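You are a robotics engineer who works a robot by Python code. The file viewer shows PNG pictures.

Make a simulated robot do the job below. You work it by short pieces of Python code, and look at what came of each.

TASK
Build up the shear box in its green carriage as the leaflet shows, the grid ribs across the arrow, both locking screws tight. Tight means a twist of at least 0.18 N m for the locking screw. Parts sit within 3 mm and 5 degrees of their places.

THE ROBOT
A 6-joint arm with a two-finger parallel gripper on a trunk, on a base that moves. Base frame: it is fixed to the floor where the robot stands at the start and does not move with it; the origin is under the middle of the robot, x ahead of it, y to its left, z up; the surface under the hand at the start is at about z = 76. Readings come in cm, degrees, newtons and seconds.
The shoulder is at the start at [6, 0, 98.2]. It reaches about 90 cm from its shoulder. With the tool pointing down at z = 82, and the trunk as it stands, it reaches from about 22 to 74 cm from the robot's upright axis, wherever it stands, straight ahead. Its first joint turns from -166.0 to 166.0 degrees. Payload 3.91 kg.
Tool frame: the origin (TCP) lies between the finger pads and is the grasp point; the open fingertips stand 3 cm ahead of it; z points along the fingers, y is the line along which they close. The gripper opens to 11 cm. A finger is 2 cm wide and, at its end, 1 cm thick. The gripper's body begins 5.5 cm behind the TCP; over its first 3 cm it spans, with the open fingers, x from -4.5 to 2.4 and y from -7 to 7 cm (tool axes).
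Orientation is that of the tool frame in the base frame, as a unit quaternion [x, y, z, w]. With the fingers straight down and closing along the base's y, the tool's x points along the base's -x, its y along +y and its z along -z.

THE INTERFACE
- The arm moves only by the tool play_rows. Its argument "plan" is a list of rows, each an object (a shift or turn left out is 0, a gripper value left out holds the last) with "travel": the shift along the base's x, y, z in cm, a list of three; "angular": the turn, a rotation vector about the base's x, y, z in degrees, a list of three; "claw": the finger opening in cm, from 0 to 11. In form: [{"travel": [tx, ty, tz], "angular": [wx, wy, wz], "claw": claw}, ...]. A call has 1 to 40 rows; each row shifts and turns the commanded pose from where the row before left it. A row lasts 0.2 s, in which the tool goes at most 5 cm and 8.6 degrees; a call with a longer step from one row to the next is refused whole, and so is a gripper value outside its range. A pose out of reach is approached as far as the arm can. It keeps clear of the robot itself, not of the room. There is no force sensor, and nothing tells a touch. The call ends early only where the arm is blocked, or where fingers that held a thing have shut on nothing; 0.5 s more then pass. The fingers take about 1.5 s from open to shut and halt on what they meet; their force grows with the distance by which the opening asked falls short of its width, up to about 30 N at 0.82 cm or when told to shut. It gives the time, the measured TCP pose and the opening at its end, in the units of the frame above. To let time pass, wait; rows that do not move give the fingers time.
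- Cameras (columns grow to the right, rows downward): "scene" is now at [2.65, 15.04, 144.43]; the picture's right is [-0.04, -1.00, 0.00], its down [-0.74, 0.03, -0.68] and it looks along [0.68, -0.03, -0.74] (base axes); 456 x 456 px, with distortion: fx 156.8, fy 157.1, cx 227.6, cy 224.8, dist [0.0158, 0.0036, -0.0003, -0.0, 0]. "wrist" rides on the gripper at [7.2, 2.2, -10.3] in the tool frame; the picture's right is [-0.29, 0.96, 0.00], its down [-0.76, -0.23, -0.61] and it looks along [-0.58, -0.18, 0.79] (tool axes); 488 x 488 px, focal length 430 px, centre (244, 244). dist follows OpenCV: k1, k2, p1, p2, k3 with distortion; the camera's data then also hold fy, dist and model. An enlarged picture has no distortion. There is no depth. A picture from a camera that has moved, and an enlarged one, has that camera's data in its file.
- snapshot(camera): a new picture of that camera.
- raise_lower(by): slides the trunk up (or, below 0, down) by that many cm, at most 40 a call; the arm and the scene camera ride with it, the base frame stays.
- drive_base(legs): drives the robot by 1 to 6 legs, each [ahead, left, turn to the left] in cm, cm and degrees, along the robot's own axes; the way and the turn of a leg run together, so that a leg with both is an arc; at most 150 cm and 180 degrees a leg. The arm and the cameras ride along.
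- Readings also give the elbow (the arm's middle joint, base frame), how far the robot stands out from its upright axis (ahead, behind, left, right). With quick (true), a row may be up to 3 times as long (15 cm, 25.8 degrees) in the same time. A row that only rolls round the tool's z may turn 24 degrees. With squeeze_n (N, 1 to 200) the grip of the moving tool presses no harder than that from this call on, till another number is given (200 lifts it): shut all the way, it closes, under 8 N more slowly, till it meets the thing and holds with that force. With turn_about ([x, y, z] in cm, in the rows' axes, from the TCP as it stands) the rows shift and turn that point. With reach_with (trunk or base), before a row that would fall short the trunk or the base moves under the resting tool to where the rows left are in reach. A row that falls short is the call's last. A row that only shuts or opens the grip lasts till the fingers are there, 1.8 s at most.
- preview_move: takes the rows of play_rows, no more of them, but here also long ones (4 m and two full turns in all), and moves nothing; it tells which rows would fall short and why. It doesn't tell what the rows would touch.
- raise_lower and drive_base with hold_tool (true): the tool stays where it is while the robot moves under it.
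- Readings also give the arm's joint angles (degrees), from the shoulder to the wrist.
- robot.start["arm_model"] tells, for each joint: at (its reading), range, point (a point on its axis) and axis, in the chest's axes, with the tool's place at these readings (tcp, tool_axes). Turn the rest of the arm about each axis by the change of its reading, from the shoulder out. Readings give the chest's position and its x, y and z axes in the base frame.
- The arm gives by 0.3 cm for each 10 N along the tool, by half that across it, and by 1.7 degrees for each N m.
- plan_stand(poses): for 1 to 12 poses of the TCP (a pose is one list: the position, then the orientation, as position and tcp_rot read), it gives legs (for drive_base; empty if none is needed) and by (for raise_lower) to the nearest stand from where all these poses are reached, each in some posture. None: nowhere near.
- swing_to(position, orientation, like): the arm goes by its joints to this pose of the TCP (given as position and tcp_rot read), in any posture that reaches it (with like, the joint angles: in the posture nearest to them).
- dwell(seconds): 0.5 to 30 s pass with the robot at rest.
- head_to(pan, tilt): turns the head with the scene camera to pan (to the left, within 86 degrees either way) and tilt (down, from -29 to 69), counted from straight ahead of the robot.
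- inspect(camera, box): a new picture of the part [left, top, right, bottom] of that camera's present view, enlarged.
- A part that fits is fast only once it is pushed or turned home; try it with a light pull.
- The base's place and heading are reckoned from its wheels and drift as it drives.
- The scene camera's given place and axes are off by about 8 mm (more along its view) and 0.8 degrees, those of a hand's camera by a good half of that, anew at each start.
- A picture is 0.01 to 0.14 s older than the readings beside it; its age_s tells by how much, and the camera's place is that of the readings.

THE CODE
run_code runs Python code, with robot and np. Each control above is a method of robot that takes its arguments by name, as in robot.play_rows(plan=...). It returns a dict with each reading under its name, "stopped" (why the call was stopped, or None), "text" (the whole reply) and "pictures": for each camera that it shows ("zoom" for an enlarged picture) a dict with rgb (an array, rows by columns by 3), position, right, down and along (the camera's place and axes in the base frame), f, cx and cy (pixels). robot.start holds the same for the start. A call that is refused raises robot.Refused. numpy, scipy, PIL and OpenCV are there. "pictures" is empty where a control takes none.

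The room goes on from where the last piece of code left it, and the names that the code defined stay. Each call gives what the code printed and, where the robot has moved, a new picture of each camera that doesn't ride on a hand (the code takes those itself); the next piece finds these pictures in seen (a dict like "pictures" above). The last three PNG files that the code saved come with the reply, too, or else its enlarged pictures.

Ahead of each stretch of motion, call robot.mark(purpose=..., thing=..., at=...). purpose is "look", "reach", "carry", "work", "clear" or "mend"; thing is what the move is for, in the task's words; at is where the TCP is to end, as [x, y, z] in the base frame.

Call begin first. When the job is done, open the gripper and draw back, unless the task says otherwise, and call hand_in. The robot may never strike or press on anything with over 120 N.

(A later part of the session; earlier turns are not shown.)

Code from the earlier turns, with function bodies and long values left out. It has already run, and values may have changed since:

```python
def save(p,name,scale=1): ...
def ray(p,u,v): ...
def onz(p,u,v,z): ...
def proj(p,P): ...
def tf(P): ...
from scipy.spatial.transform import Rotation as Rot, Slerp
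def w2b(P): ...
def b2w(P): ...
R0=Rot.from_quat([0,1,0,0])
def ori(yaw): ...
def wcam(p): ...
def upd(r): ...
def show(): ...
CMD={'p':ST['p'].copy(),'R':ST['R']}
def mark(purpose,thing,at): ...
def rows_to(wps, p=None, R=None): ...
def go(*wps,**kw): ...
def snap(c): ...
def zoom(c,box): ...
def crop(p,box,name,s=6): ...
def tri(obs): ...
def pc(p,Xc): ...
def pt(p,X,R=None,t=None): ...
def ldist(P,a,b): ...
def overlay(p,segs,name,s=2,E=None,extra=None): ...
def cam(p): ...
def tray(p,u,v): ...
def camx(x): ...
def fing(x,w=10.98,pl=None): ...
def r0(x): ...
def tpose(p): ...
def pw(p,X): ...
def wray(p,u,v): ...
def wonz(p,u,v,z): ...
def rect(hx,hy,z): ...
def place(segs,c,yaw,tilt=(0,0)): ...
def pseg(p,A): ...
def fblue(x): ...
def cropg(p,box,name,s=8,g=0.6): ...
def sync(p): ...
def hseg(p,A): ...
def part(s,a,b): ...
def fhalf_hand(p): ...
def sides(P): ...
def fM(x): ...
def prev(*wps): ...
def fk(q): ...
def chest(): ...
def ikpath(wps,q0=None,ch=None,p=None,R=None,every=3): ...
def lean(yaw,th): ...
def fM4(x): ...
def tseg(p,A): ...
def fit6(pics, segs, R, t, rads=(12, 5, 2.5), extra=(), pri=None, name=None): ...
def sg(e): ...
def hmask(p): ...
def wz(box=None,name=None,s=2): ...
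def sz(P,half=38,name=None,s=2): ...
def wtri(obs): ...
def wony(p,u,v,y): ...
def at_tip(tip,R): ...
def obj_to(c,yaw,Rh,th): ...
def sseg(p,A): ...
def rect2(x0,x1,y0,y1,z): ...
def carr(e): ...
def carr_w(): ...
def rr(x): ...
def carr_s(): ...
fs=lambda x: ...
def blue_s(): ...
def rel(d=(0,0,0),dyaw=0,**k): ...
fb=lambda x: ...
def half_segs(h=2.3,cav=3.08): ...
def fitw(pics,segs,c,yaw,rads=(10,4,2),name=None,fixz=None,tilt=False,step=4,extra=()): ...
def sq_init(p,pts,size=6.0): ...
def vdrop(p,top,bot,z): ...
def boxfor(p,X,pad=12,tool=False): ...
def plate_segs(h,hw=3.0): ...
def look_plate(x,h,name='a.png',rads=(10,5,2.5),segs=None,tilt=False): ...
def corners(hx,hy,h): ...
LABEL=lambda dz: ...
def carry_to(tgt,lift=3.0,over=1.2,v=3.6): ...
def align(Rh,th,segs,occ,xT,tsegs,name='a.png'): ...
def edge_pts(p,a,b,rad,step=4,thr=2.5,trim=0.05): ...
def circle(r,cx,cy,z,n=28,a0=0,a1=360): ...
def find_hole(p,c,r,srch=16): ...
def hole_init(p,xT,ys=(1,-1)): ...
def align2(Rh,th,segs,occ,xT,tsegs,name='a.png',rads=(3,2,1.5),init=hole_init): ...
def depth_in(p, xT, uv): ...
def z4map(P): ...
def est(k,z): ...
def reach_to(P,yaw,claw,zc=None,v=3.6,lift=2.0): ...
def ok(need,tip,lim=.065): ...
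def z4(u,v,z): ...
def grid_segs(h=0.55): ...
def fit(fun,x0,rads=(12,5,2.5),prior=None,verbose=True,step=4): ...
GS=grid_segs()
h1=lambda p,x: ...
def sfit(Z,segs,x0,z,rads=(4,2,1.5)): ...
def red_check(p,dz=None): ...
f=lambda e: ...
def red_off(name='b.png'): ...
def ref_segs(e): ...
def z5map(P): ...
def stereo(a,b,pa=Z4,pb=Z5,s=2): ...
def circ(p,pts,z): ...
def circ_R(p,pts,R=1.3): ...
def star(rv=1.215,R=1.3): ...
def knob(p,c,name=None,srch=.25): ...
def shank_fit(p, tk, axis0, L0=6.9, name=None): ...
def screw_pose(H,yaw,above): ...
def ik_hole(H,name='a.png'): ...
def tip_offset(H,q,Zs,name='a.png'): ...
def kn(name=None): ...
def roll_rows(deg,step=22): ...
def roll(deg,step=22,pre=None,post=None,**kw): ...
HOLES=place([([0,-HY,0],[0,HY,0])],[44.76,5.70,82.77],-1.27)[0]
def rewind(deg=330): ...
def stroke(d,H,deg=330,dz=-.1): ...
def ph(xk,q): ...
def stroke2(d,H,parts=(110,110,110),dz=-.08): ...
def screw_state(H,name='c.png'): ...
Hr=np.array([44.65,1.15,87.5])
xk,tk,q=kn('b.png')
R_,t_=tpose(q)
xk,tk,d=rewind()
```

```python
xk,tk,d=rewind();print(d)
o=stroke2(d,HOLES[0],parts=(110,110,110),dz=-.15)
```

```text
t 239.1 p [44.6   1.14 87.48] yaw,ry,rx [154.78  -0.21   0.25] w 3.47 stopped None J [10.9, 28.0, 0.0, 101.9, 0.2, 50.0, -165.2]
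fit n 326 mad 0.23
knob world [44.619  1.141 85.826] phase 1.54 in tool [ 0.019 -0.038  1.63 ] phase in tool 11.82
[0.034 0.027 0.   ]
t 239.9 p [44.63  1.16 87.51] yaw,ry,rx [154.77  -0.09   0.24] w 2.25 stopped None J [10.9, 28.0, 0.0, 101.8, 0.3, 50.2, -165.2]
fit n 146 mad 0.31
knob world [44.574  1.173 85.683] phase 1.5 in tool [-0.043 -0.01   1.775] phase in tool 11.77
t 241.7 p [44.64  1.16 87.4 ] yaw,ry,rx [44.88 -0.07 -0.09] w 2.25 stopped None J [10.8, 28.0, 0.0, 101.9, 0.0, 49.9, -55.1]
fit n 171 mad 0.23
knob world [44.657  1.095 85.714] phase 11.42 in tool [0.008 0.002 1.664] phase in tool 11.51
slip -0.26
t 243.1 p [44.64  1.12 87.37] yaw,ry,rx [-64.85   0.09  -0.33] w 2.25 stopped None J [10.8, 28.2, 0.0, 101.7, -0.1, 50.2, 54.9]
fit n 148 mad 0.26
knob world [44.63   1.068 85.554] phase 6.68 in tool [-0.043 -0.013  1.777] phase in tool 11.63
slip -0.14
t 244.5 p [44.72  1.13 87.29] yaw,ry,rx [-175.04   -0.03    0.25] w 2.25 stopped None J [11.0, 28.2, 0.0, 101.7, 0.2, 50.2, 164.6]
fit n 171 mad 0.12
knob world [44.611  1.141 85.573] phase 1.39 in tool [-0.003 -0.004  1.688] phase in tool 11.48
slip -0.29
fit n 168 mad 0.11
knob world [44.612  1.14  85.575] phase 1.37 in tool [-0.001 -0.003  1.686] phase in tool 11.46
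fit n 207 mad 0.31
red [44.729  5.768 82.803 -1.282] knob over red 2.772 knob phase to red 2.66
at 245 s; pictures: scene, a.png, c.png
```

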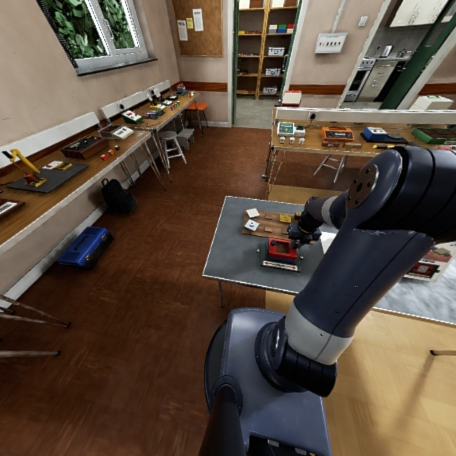

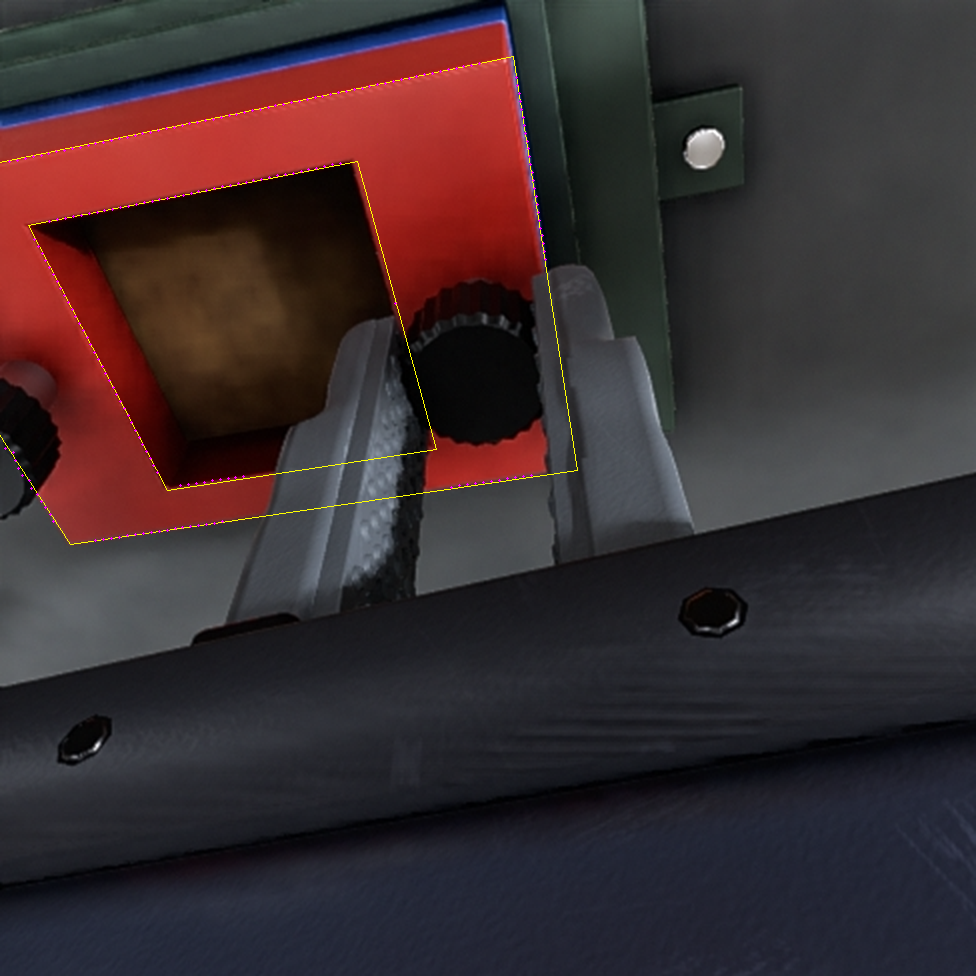

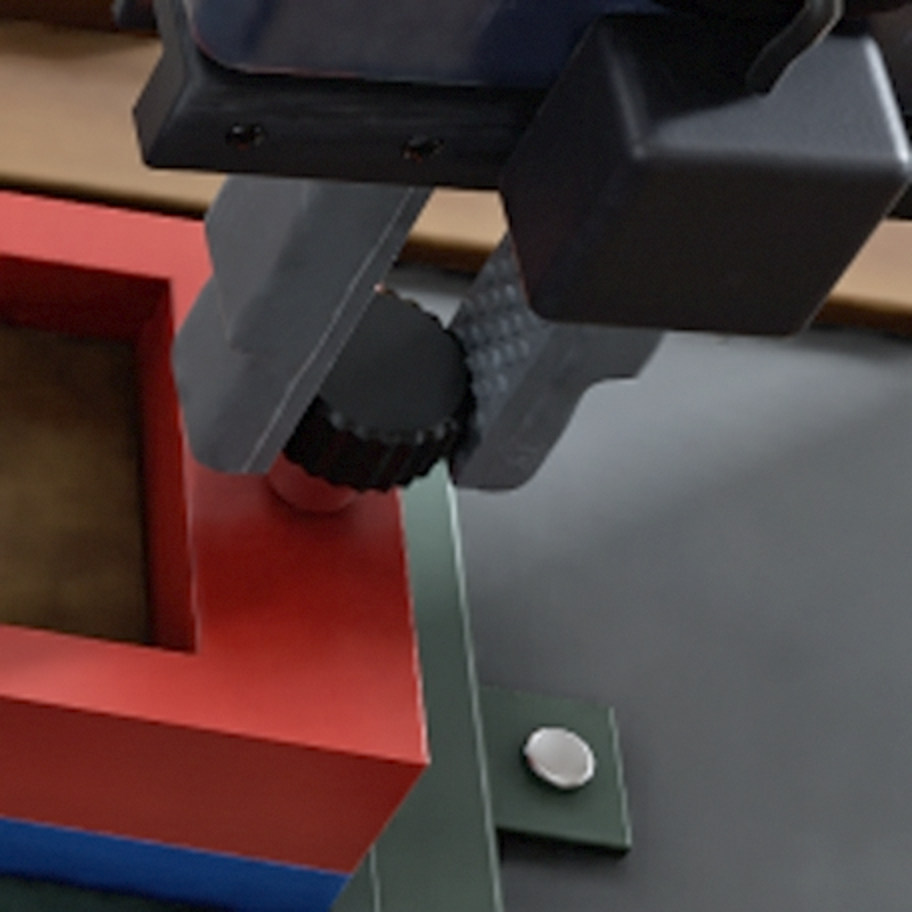

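```python
xk,tk,d=rewind();print(d)
o=stroke2(d,HOLES[0],parts=(110,110,110),dz=-.06)
```

```text
t 248.4 p [44.62  1.17 87.39] yaw,ry,rx [154.78   0.21  -0.25] w 3.49 stopped None J [10.6, 28.2, 0.0, 101.7, -0.3, 50.3, -164.6]
fit n 337 mad 0.21
knob world [44.595  1.116 85.686] phase 1.36 in tool [0.001 0.093 1.673] phase in tool 11.61
[-0.039 -0.084  0.   ]
t 249.3 p [44.58  1.14 87.31] yaw,ry,rx [154.52   0.22  -0.13] w 2.3 stopped None J [10.7, 28.2, 0.0, 101.7, -0.2, 50.2, -164.6]
fit n 170 mad 0.19
knob world [44.558  1.12  85.685] phase 1.29 in tool [0.01  0.007 1.607] phase in tool 11.72
t 251.0 p [44.6   1.13 87.28] yaw,ry,rx [44.76  0.15  0.17] w 2.3 stopped None J [10.9, 28.2, 0.0, 101.8, 0.1, 50.0, -55.3]
fit n 177 mad 0.23
knob world [44.684  1.071 85.602] phase 11.62 in tool [0.006 0.005 1.614] phase in tool 11.76
slip 0.04
t 252.5 p [44.72  1.18 87.3 ] yaw,ry,rx [-64.6   -0.22  -0.06] w 2.29 stopped None J [10.9, 28.2, 0.0, 101.9, 0.0, 49.7, 54.4]
fit n 148 mad 0.24
knob world [44.718  1.06  85.512] phase 3.22 in tool [-0.025 -0.019  1.728] phase in tool 7.86
slip 11.14
fit n 144 mad 0.23
knob world [44.719  1.064 85.517] phase 3.25 in tool [-0.023 -0.017  1.723] phase in tool 7.88
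fit n 178 mad 0.22
red [44.812  5.883 82.77  -1.528] knob over red 2.747 knob phase to red 4.78
at 252 s; pictures: scene, a.png, c.png
```

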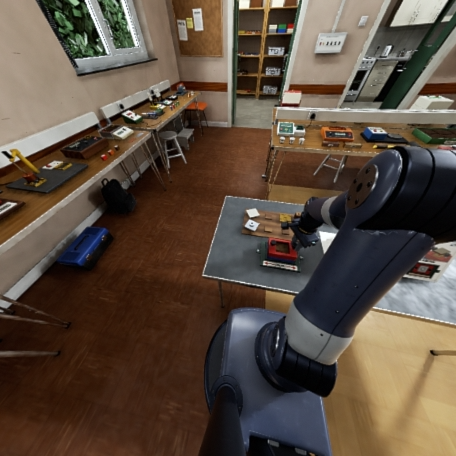

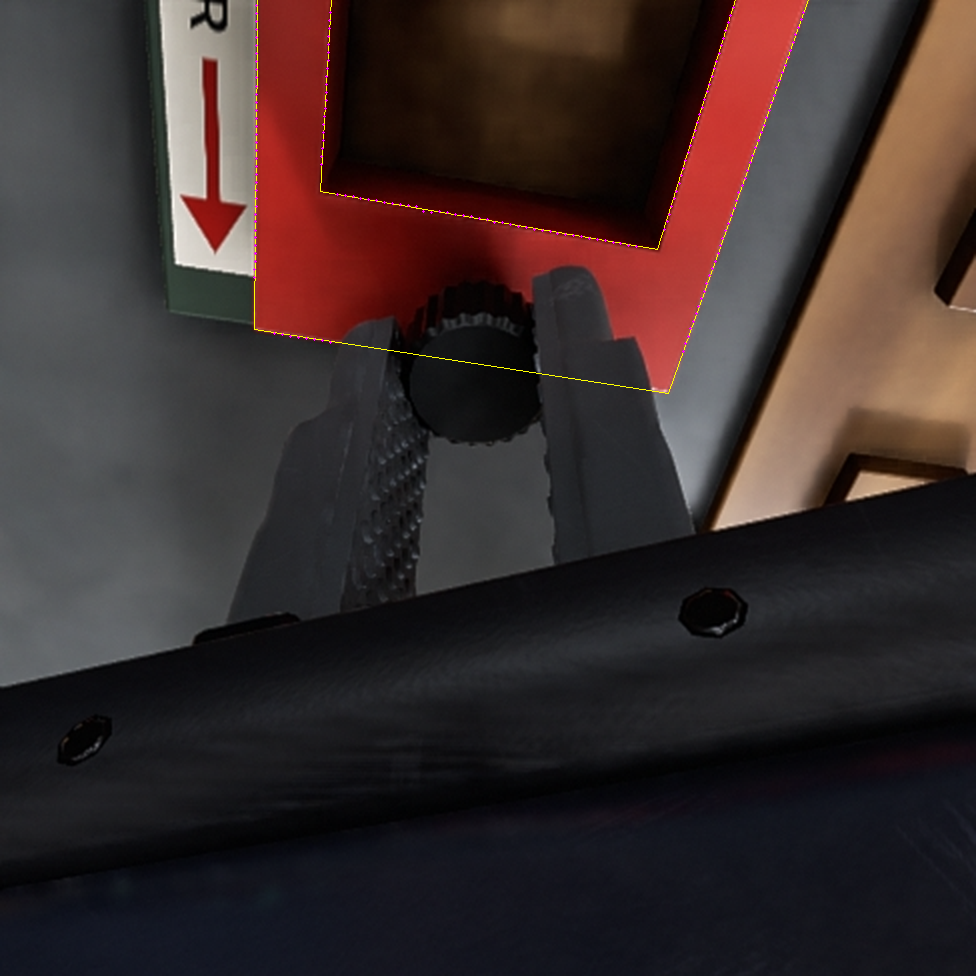

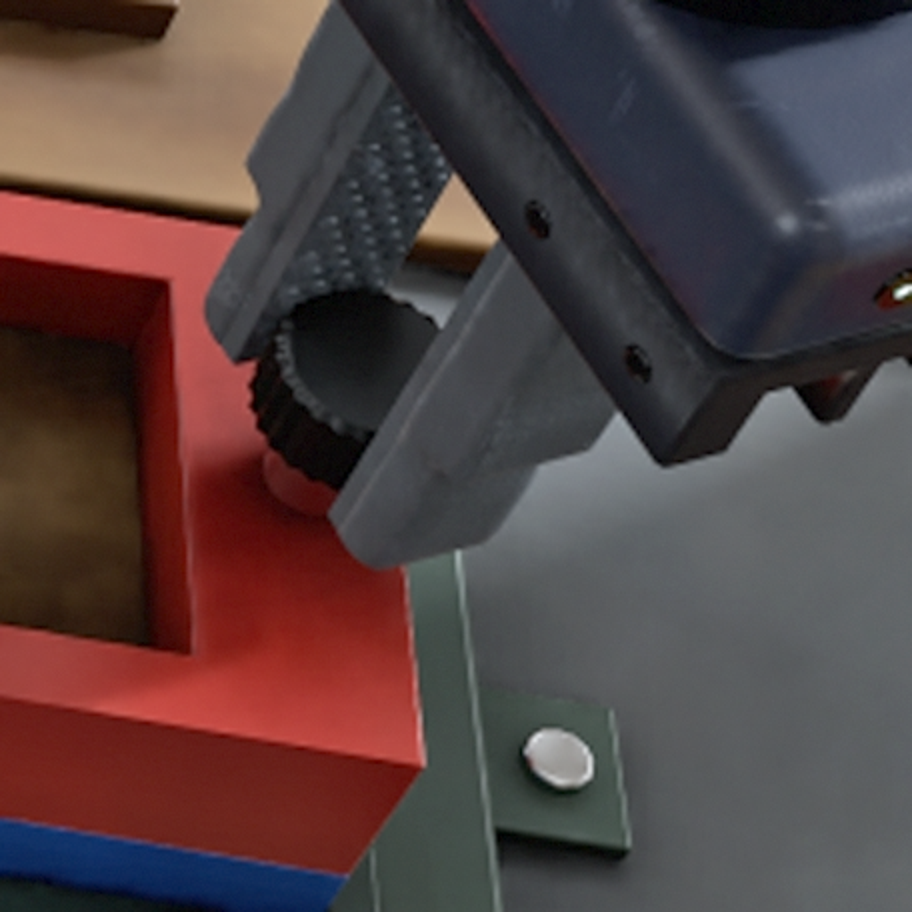

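```python
r=roll(-22,step=11)
o=screw_state(HOLES[0])
print(est('gridB',78.35),est('stoneB',78.3),est('cap',78.9))
```

```text
t 253.2 p [44.69  1.14 87.29] yaw,ry,rx [-86.91  -0.1   -0.05] w 2.25 stopped None J [10.9, 28.2, 0.0, 101.9, 0.0, 49.7, 76.6]
fit n 138 mad 0.33
knob world [44.639  1.089 85.514] phase 2.73 in tool [ 0.019 -0.02   1.695] phase in tool 14.67
fit n 174 mad 0.15
red [44.777  5.919 82.784 -1.676] knob over red 2.73 knob phase to red 4.41
(array([67.952,  1.819, 78.35 ]), 1.4050502501572935) (array([68.885, 20.356, 78.3  ]), 26.22085092773407) (array([58.944, 20.332, 78.9  ]), -21.315037182063655)
at 253 s; pictures: scene, a.png, c.png
```

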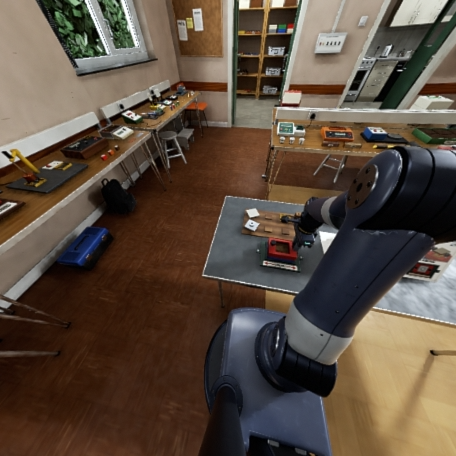

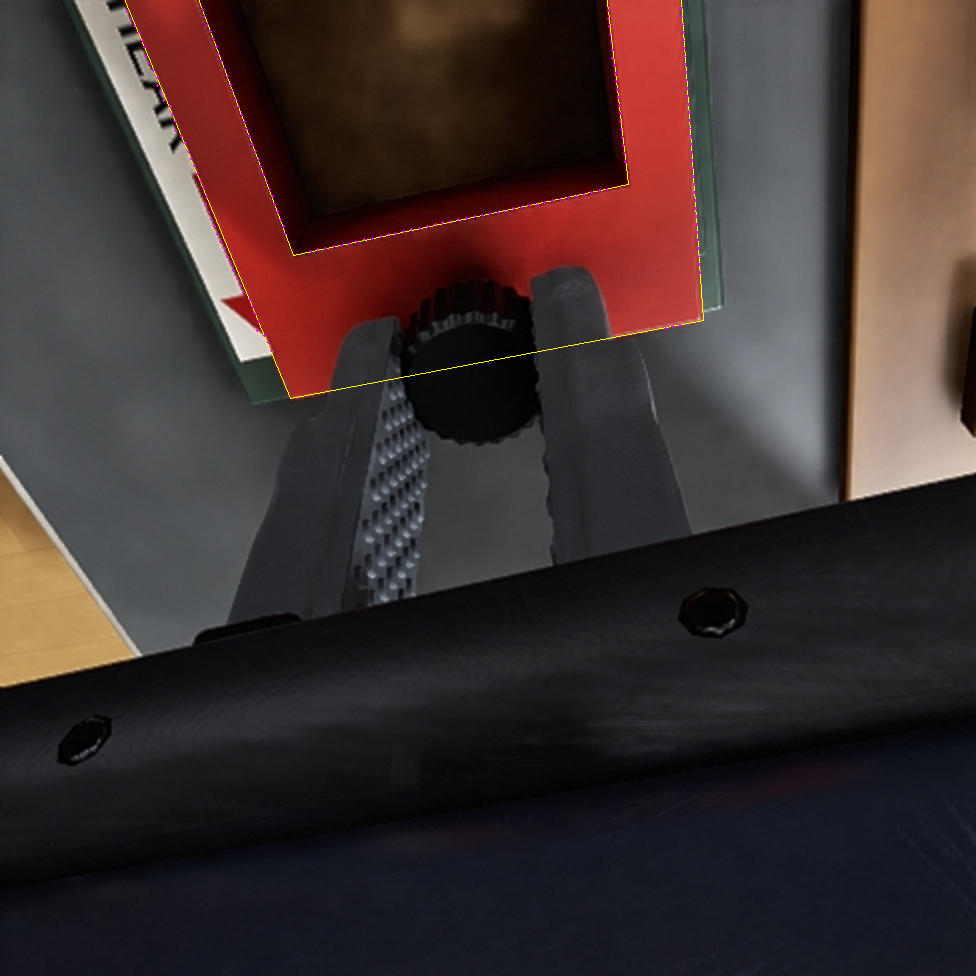

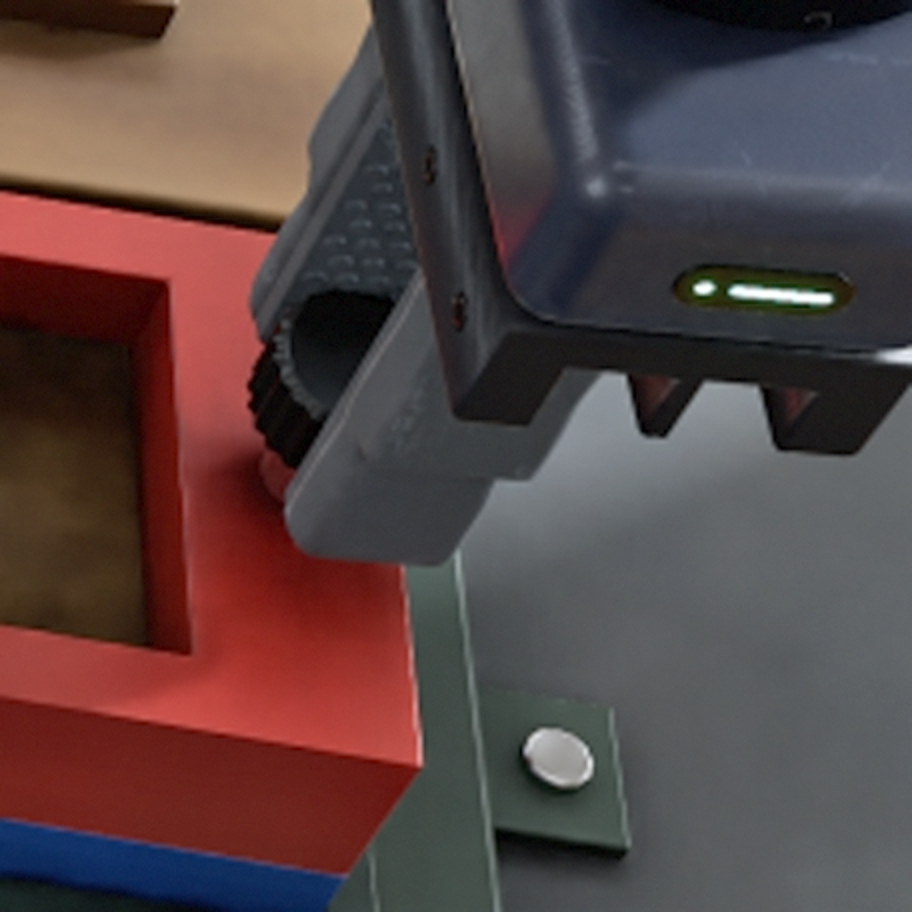

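```python
import os,glob
print(os.getcwd(),sorted(glob.glob('*.png')))
Z=zoom('scene',[365,215,456,306]);save(Z,'a.png',2)
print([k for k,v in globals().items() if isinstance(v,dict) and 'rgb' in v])
print(np.array(GS).shape, np.array(GS)[:8])
```

```text
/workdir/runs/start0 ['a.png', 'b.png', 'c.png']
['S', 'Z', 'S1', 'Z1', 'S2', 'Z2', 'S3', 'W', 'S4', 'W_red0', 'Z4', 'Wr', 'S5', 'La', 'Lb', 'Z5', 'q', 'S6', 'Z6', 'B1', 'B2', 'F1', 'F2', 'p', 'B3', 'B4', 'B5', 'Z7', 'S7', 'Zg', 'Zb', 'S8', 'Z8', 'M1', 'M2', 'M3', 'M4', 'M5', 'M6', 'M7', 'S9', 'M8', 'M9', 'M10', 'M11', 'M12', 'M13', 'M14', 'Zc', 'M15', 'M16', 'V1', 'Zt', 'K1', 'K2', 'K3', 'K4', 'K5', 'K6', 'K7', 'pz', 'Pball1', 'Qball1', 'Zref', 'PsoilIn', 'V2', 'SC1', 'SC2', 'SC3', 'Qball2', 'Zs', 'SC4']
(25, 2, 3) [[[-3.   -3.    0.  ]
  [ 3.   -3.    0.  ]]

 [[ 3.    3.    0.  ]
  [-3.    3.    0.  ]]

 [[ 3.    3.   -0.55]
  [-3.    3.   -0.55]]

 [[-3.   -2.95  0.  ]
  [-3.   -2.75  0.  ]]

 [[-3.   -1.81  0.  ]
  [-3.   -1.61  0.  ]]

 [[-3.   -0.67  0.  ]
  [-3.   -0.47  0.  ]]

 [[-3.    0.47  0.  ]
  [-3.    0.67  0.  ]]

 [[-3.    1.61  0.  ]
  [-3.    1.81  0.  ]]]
at 253 s; pictures: a.png
```

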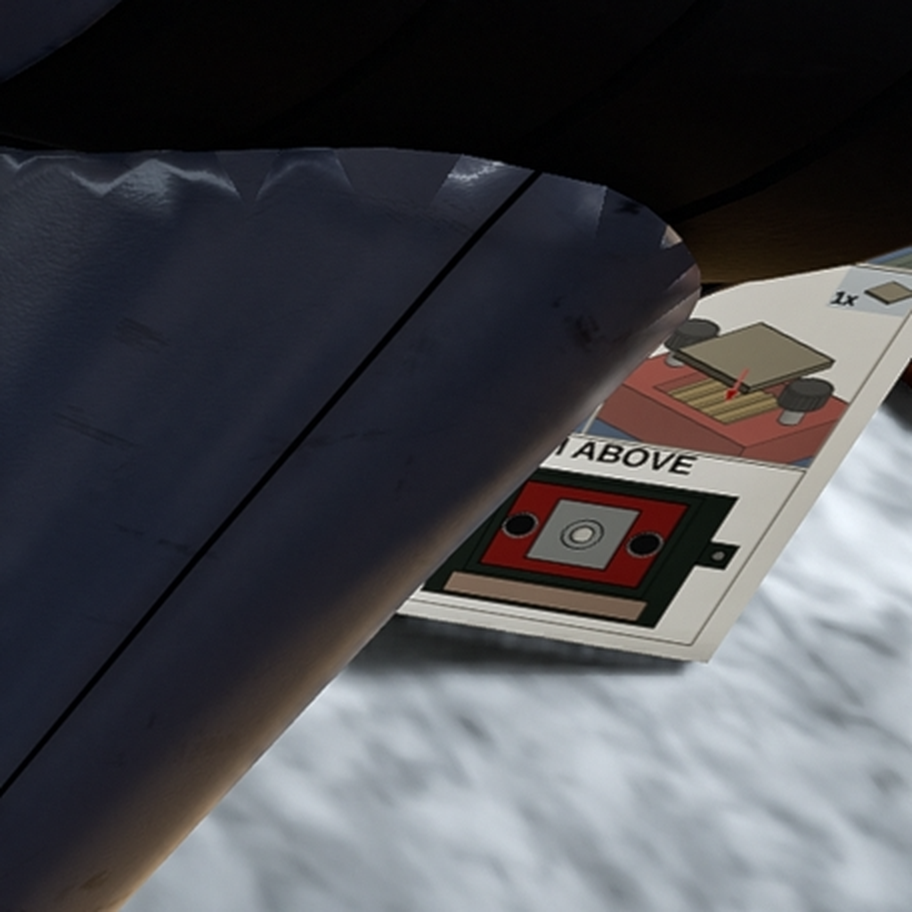

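```python
c,yw=est('gridB',78.35)
mark('reach','grid plate',c+[0,0,2.55])
r=go(dict(claw=3.9),rel([0,0,2.2],v=1.2),dict(p=[47.5,1.2,90.2],yaw=-79,claw=6.8,v=3),dict(p=[c[0]-2.2,c[1],86.2],yaw=-4),dict(p=c+[0,0,5.2],yaw=yw,v=1.6))
q,x,Rh,th=look_plate([*c,yw+90],.55,segs=GS)
```

```text
t 257.3 p [67.91  1.84 83.56] yaw,ry,rx [ 1.15  0.18 -0.18] w 6.84 stopped None J [6.4, 61.8, 0.0, 47.6, -0.2, 70.7, -6.9]
fit n 161 mad 0.26
fit n 359 mad 0.32
world [67.656  1.963 78.363 89.142  0.     0.   ] in tool [0.219 0.264 5.18 ] depth -2.18 rel [88.02  -0.206  0.138]
at 257 s; pictures: scene, a.png
```

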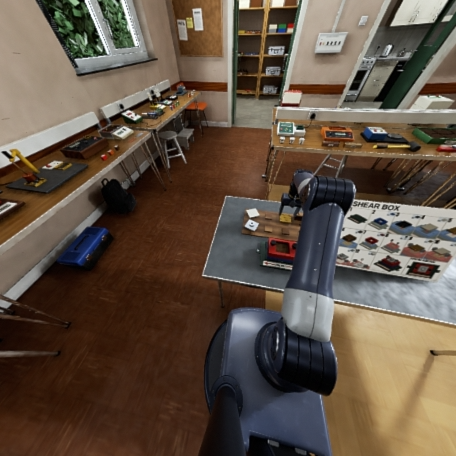

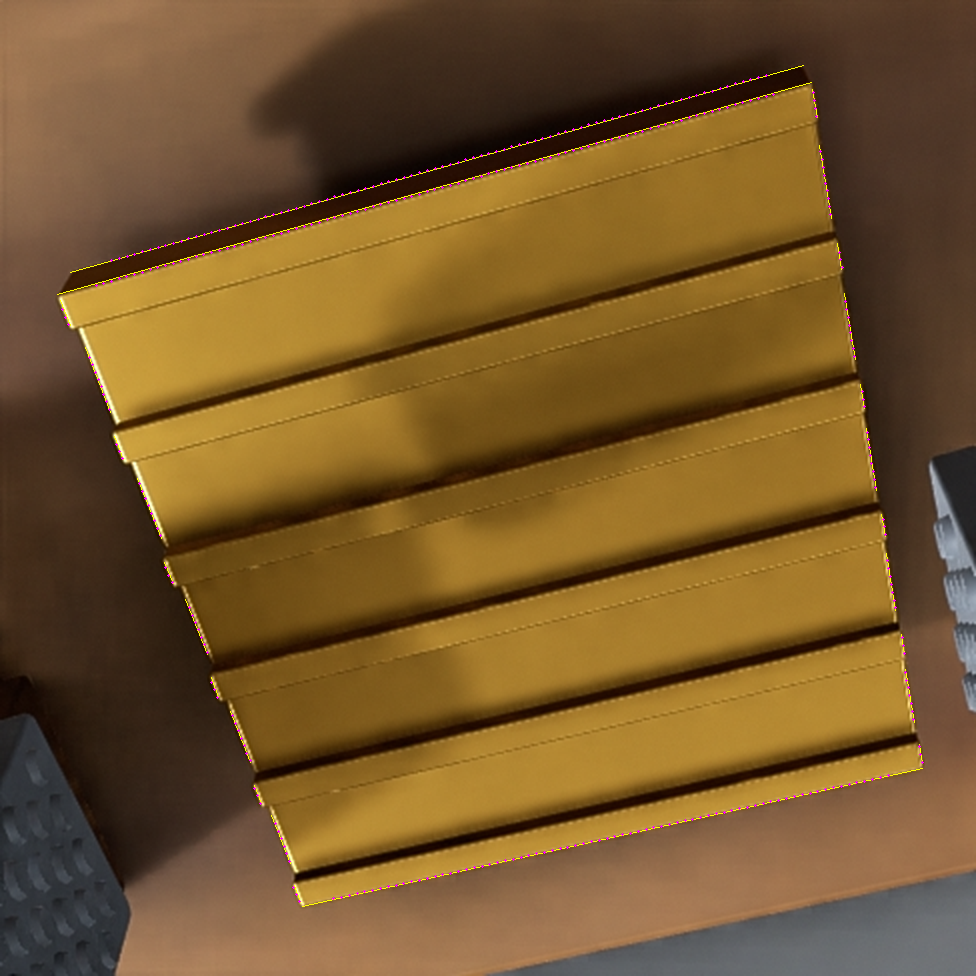

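```python
xg=x.copy();qg=q
p=wz(None,'a.png')
Zs=sz(xg[:3]+[0,-2,1],half=22,name='b.png')
```

```text
at 257 s; pictures: a.png, b.png
```

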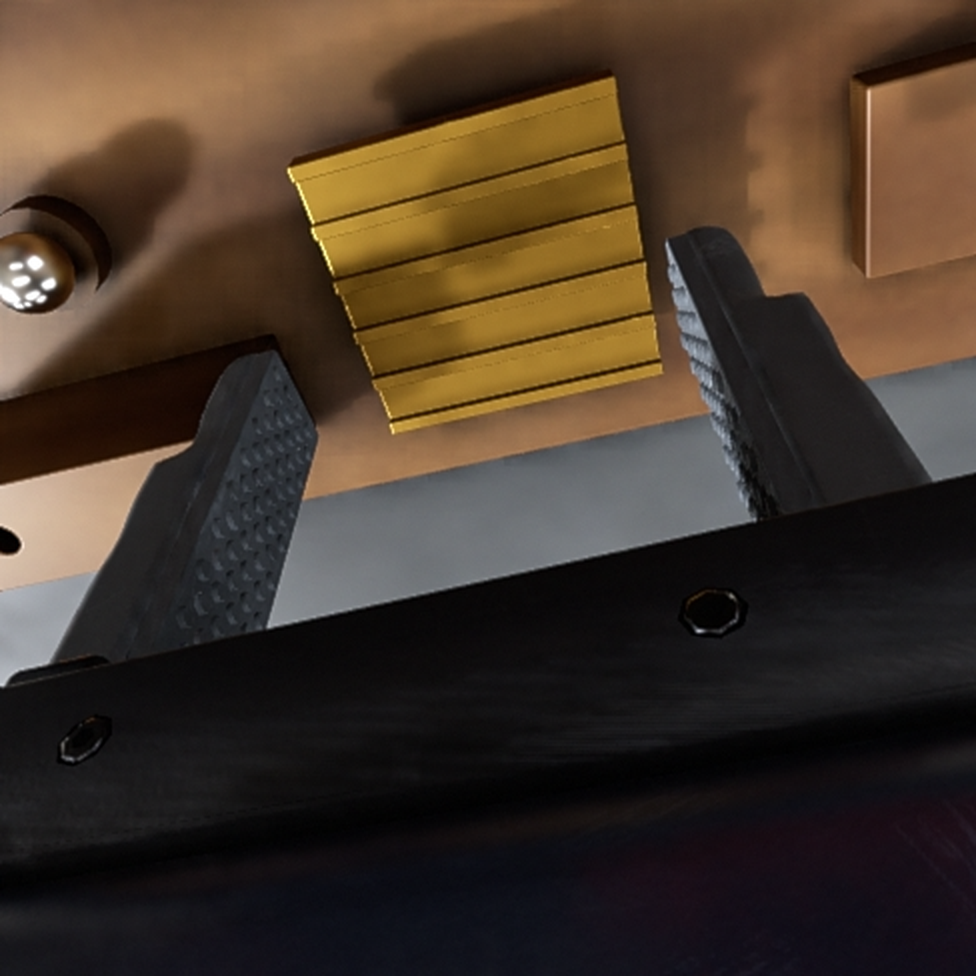

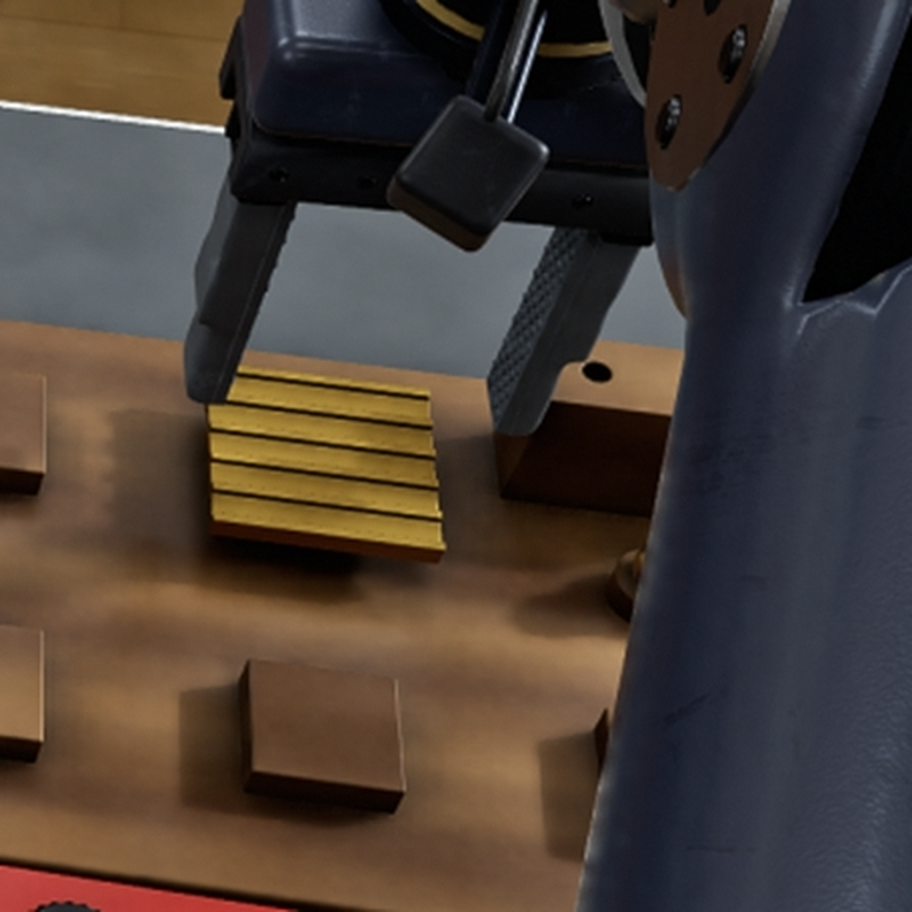

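```python
print(wonz(p,273/2,337/2,76.6))
Pball3=p;Qball3=wz([0,85,82,167],'c.png')
sync(qg)
r=go(dict(p=xg[:3]+[0,0,4.0],yaw=xg[3]-90,v=1.3),dict(p=xg[:3]+[0,0,2.55],v=.7))
q,x,Rh,th=look_plate(xg,.55,segs=GS,rads=(5,3,2))
```

```text
[68.439 -3.395 76.6  ]
t 258.5 p [67.75  1.93 80.93] yaw,ry,rx [-1.03 -0.29 -0.15] w 6.84 stopped None J [6.2, 63.2, 0.0, 49.6, -0.1, 66.8, -4.7]
fit n 179 mad 0.19
fit n 350 mad 0.21
world [67.736  1.878 78.318 89.133  0.    -0.   ] in tool [ 0.012 -0.024  2.575] depth 0.425 rel [90.074  0.265  0.135]
at 259 s; pictures: scene, c.png, a.png
```

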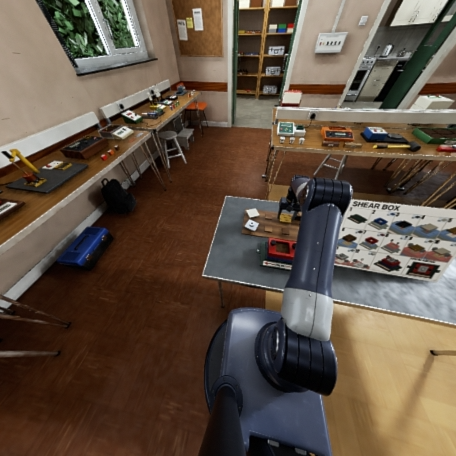

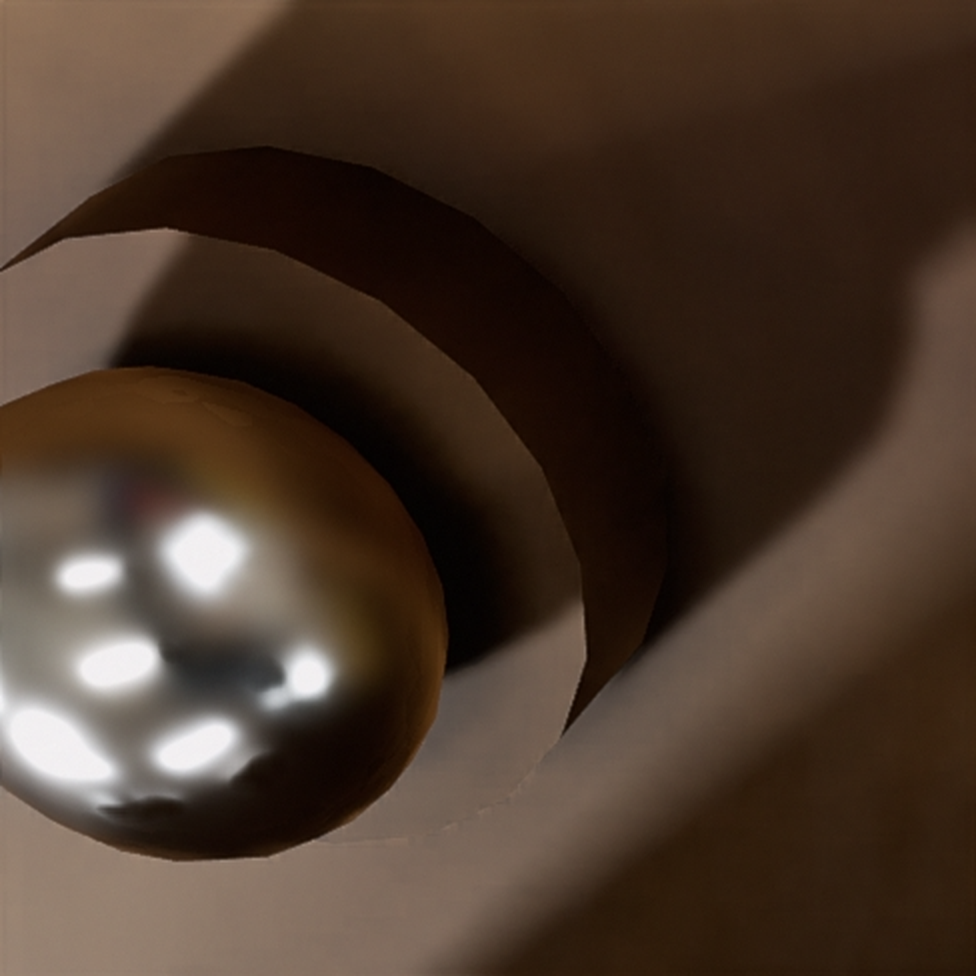

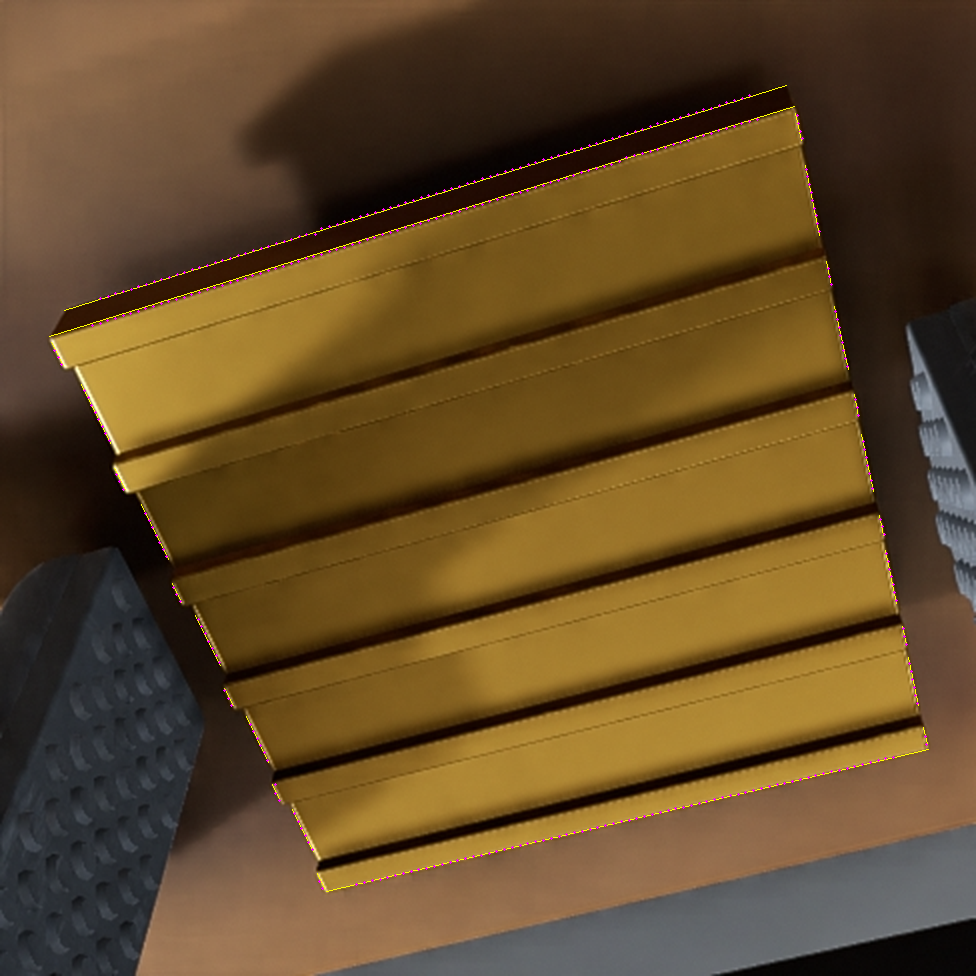

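```python
r=go(dict(claw=0),squeeze_n=18)
q,x,Rh,th=look_plate(x,.55,segs=GS,rads=(5,3,2));sync(q)
```

```text
t 259.5 p [67.71  1.93 80.96] yaw,ry,rx [-0.77 -0.14 -0.07] w 5.95 stopped None J [6.1, 63.2, 0.0, 49.6, -0.1, 67.0, -4.7]
fit n 144 mad 0.16
fit n 300 mad 0.37
world [67.657  1.971 78.303 89.209  0.    -0.   ] in tool [-0.017  0.006  2.601] depth 0.399 rel [90.019  0.127  0.082]
at 260 s; pictures: scene, a.png
```

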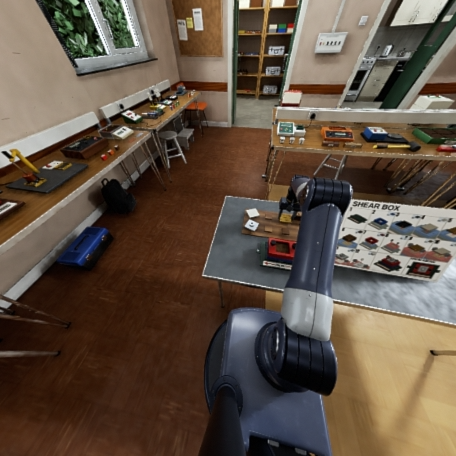

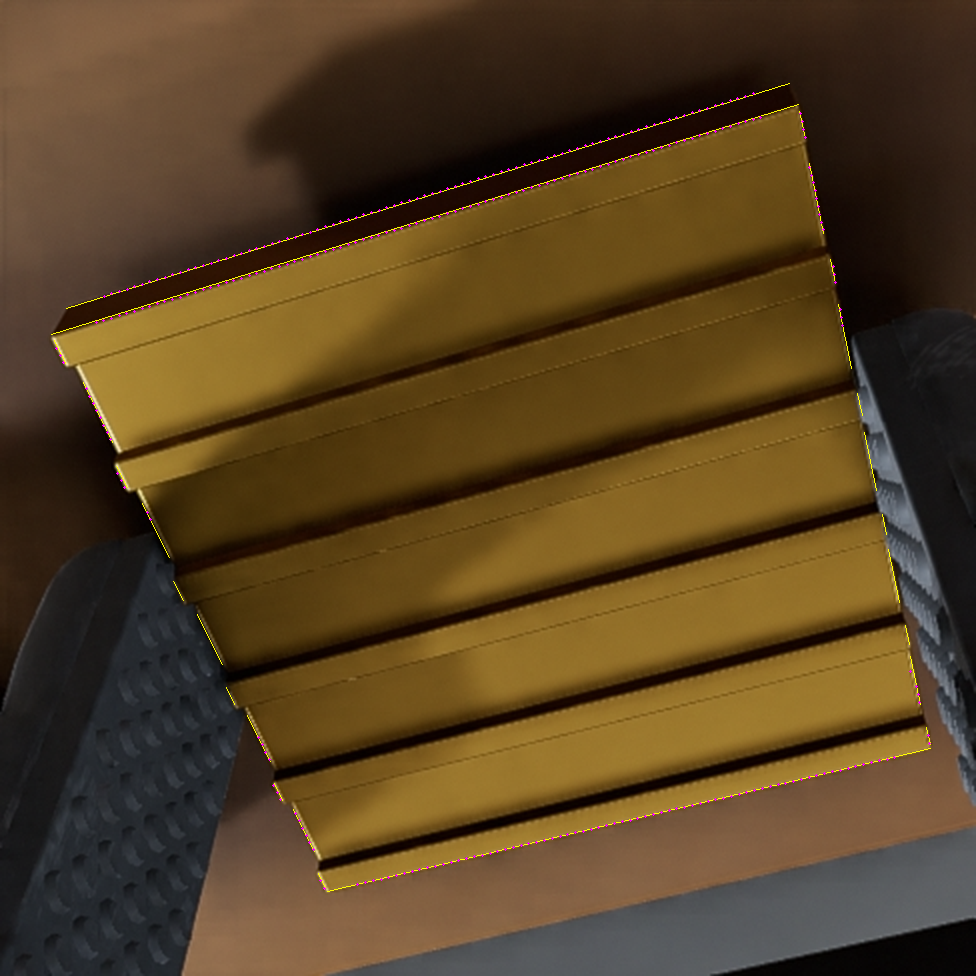

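```python
xT=np.array([44.76,5.9,82.77,-1.5])
def carry_over(tg,lift=3.0,v=3.6):
    p0=CMD['p'].copy();p1=tg['p'];d=p1-p0;d[2]=0;u=d/np.linalg.norm(d)
    sl=Slerp([0,1],Rot.concatenate([CMD['R'],tg['R']]))
    B=p0+u*1.2+[0,0,lift];M=p0+d*.5;M[2]=p1[2]+.8;Cc=p1-u*2.5+[0,0,1.3]
    return go(dict(p=p0+[0,0,1.2],v=.7),dict(p=B,v=2.2),dict(p=M,R=sl(.55),v=v),dict(p=Cc,R=sl(.95),v=v),dict(p=p1-u*.5+[0,0,.7],R=tg['R'],v=2.2),dict(p=p1,v=.9))
tg=obj_to([xT[0],xT[1],86.2+.55],xT[3],Rh,th)
mark('carry','grid plate',[xT[0],xT[1],85.85])
r=carry_over(tg)
def knob_occ(p,xT):
    R,t=tpose(p);o=[]
    for s in(-1,1):
        P=np.array([[1.38*np.cos(a),s*4.7+1.38*np.sin(a),l] for l in(1.3,3.05) for a in np.linspace(0,6.28,12)]+[[.85*np.cos(a),s*4.7+.85*np.sin(a),0] for a in np.linspace(0,6.28,12)])
        o.append(R.inv().apply(Rot.from_euler('z',xT[3],degrees=True).apply(P)+xT[:3]-t))
    return o
def align3(Rh,th,segs,occ,xT,**k):
    p=wz();ko=[Rh.inv().apply(o-th) for o in knob_occ(p,xT)]
    return align2(Rh,th,segs,occ+ko,xT,half_segs(),init=None,**k)
need,tip,xx=align3(Rh,th,GS,[corners(3,3,.55)],xT,rads=(6,4,2))
_=wz(None,'b.png')
```

```text
t 263.4 p [44.93  6.06 89.2 ] yaw,ry,rx [-91.68   0.06  -0.36] w 5.95 stopped None J [3.4, 25.5, 0.0, 101.4, -0.3, 53.2, 89.2]
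held check [0.8, 0.4, 0.2, 0.4, 0.0, None, None, -0.6, -2.0, 0.8, 0.7, None, 0.5, -1.9, -1.8, None, None, None, 0.7, 0.3, None, None, None, 0.4, 0.6]
fit n 206 mad 0.16
target [44.705  5.866 82.751 -1.488] held [44.83   5.936 86.595] [-1.719 -0.017 -0.167] NEED [-0.124 -0.07  -3.844  0.231] tips above target 3.445
at 263 s; pictures: scene, a.png, b.png
```

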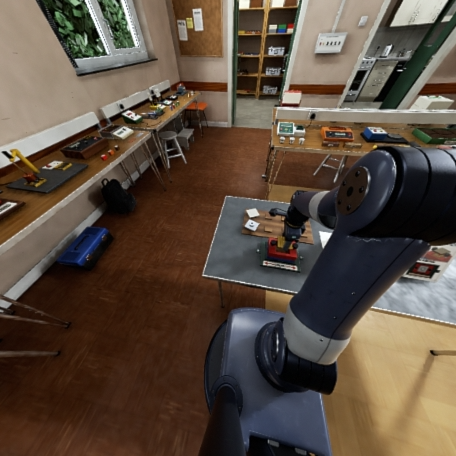

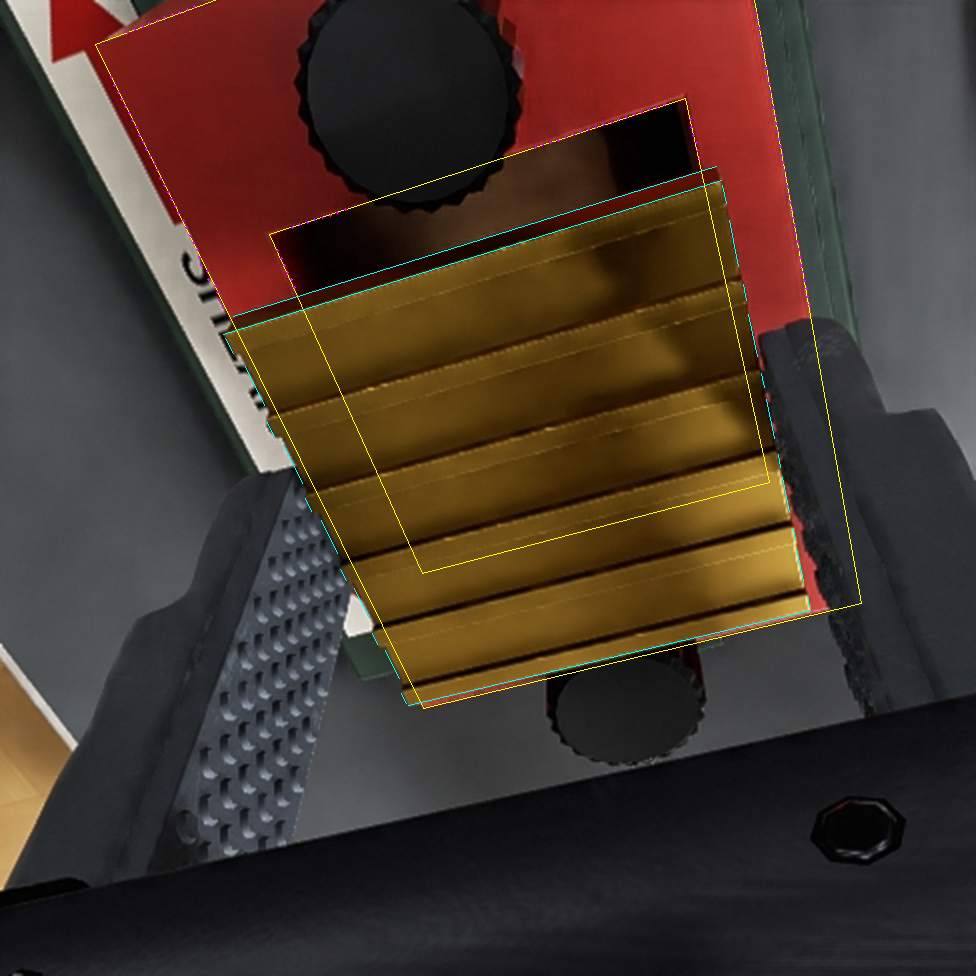

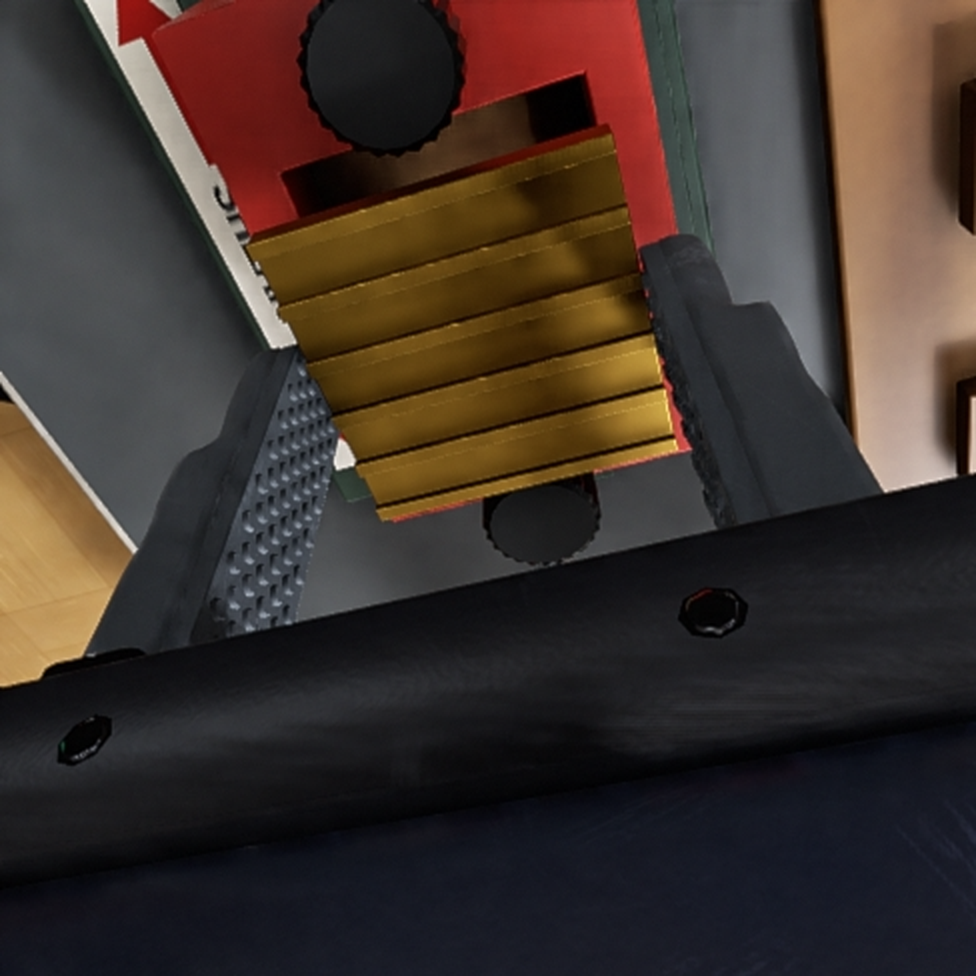

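```python
xT=xx[:4].copy()
r=go(rel([need[0],need[1],-.5],need[3],v=.6),rel([0,0,-(tip-.38-.5)],v=.9))
need,tip,xx=align3(Rh,th,GS,[corners(3,3,.55)],xT,rads=(5,3,1.5))
```

```text
t 264.5 p [44.89  5.93 86.59] yaw,ry,rx [-91.68   0.06  -0.36] w 5.95 stopped None J [3.5, 28.5, 0.0, 102.8, -0.3, 48.8, 89.1]
held check [0.6, 0.4, 0.6, 0.5, 0.0, None, None, 0.0, 0.1, 0.9, 0.5, None, 0.7, 0.6, -1.8, None, None, None, 0.3, 0.1, None, None, None, -0.2, 0.2]
fit n 303 mad 0.17
target [44.772  5.788 82.694 -1.501] held [44.855  5.824 83.997] [-1.751 -0.05  -0.193] NEED [-0.083 -0.036 -1.302  0.25 ] tips above target 0.903
at 265 s; pictures: scene, a.png
```

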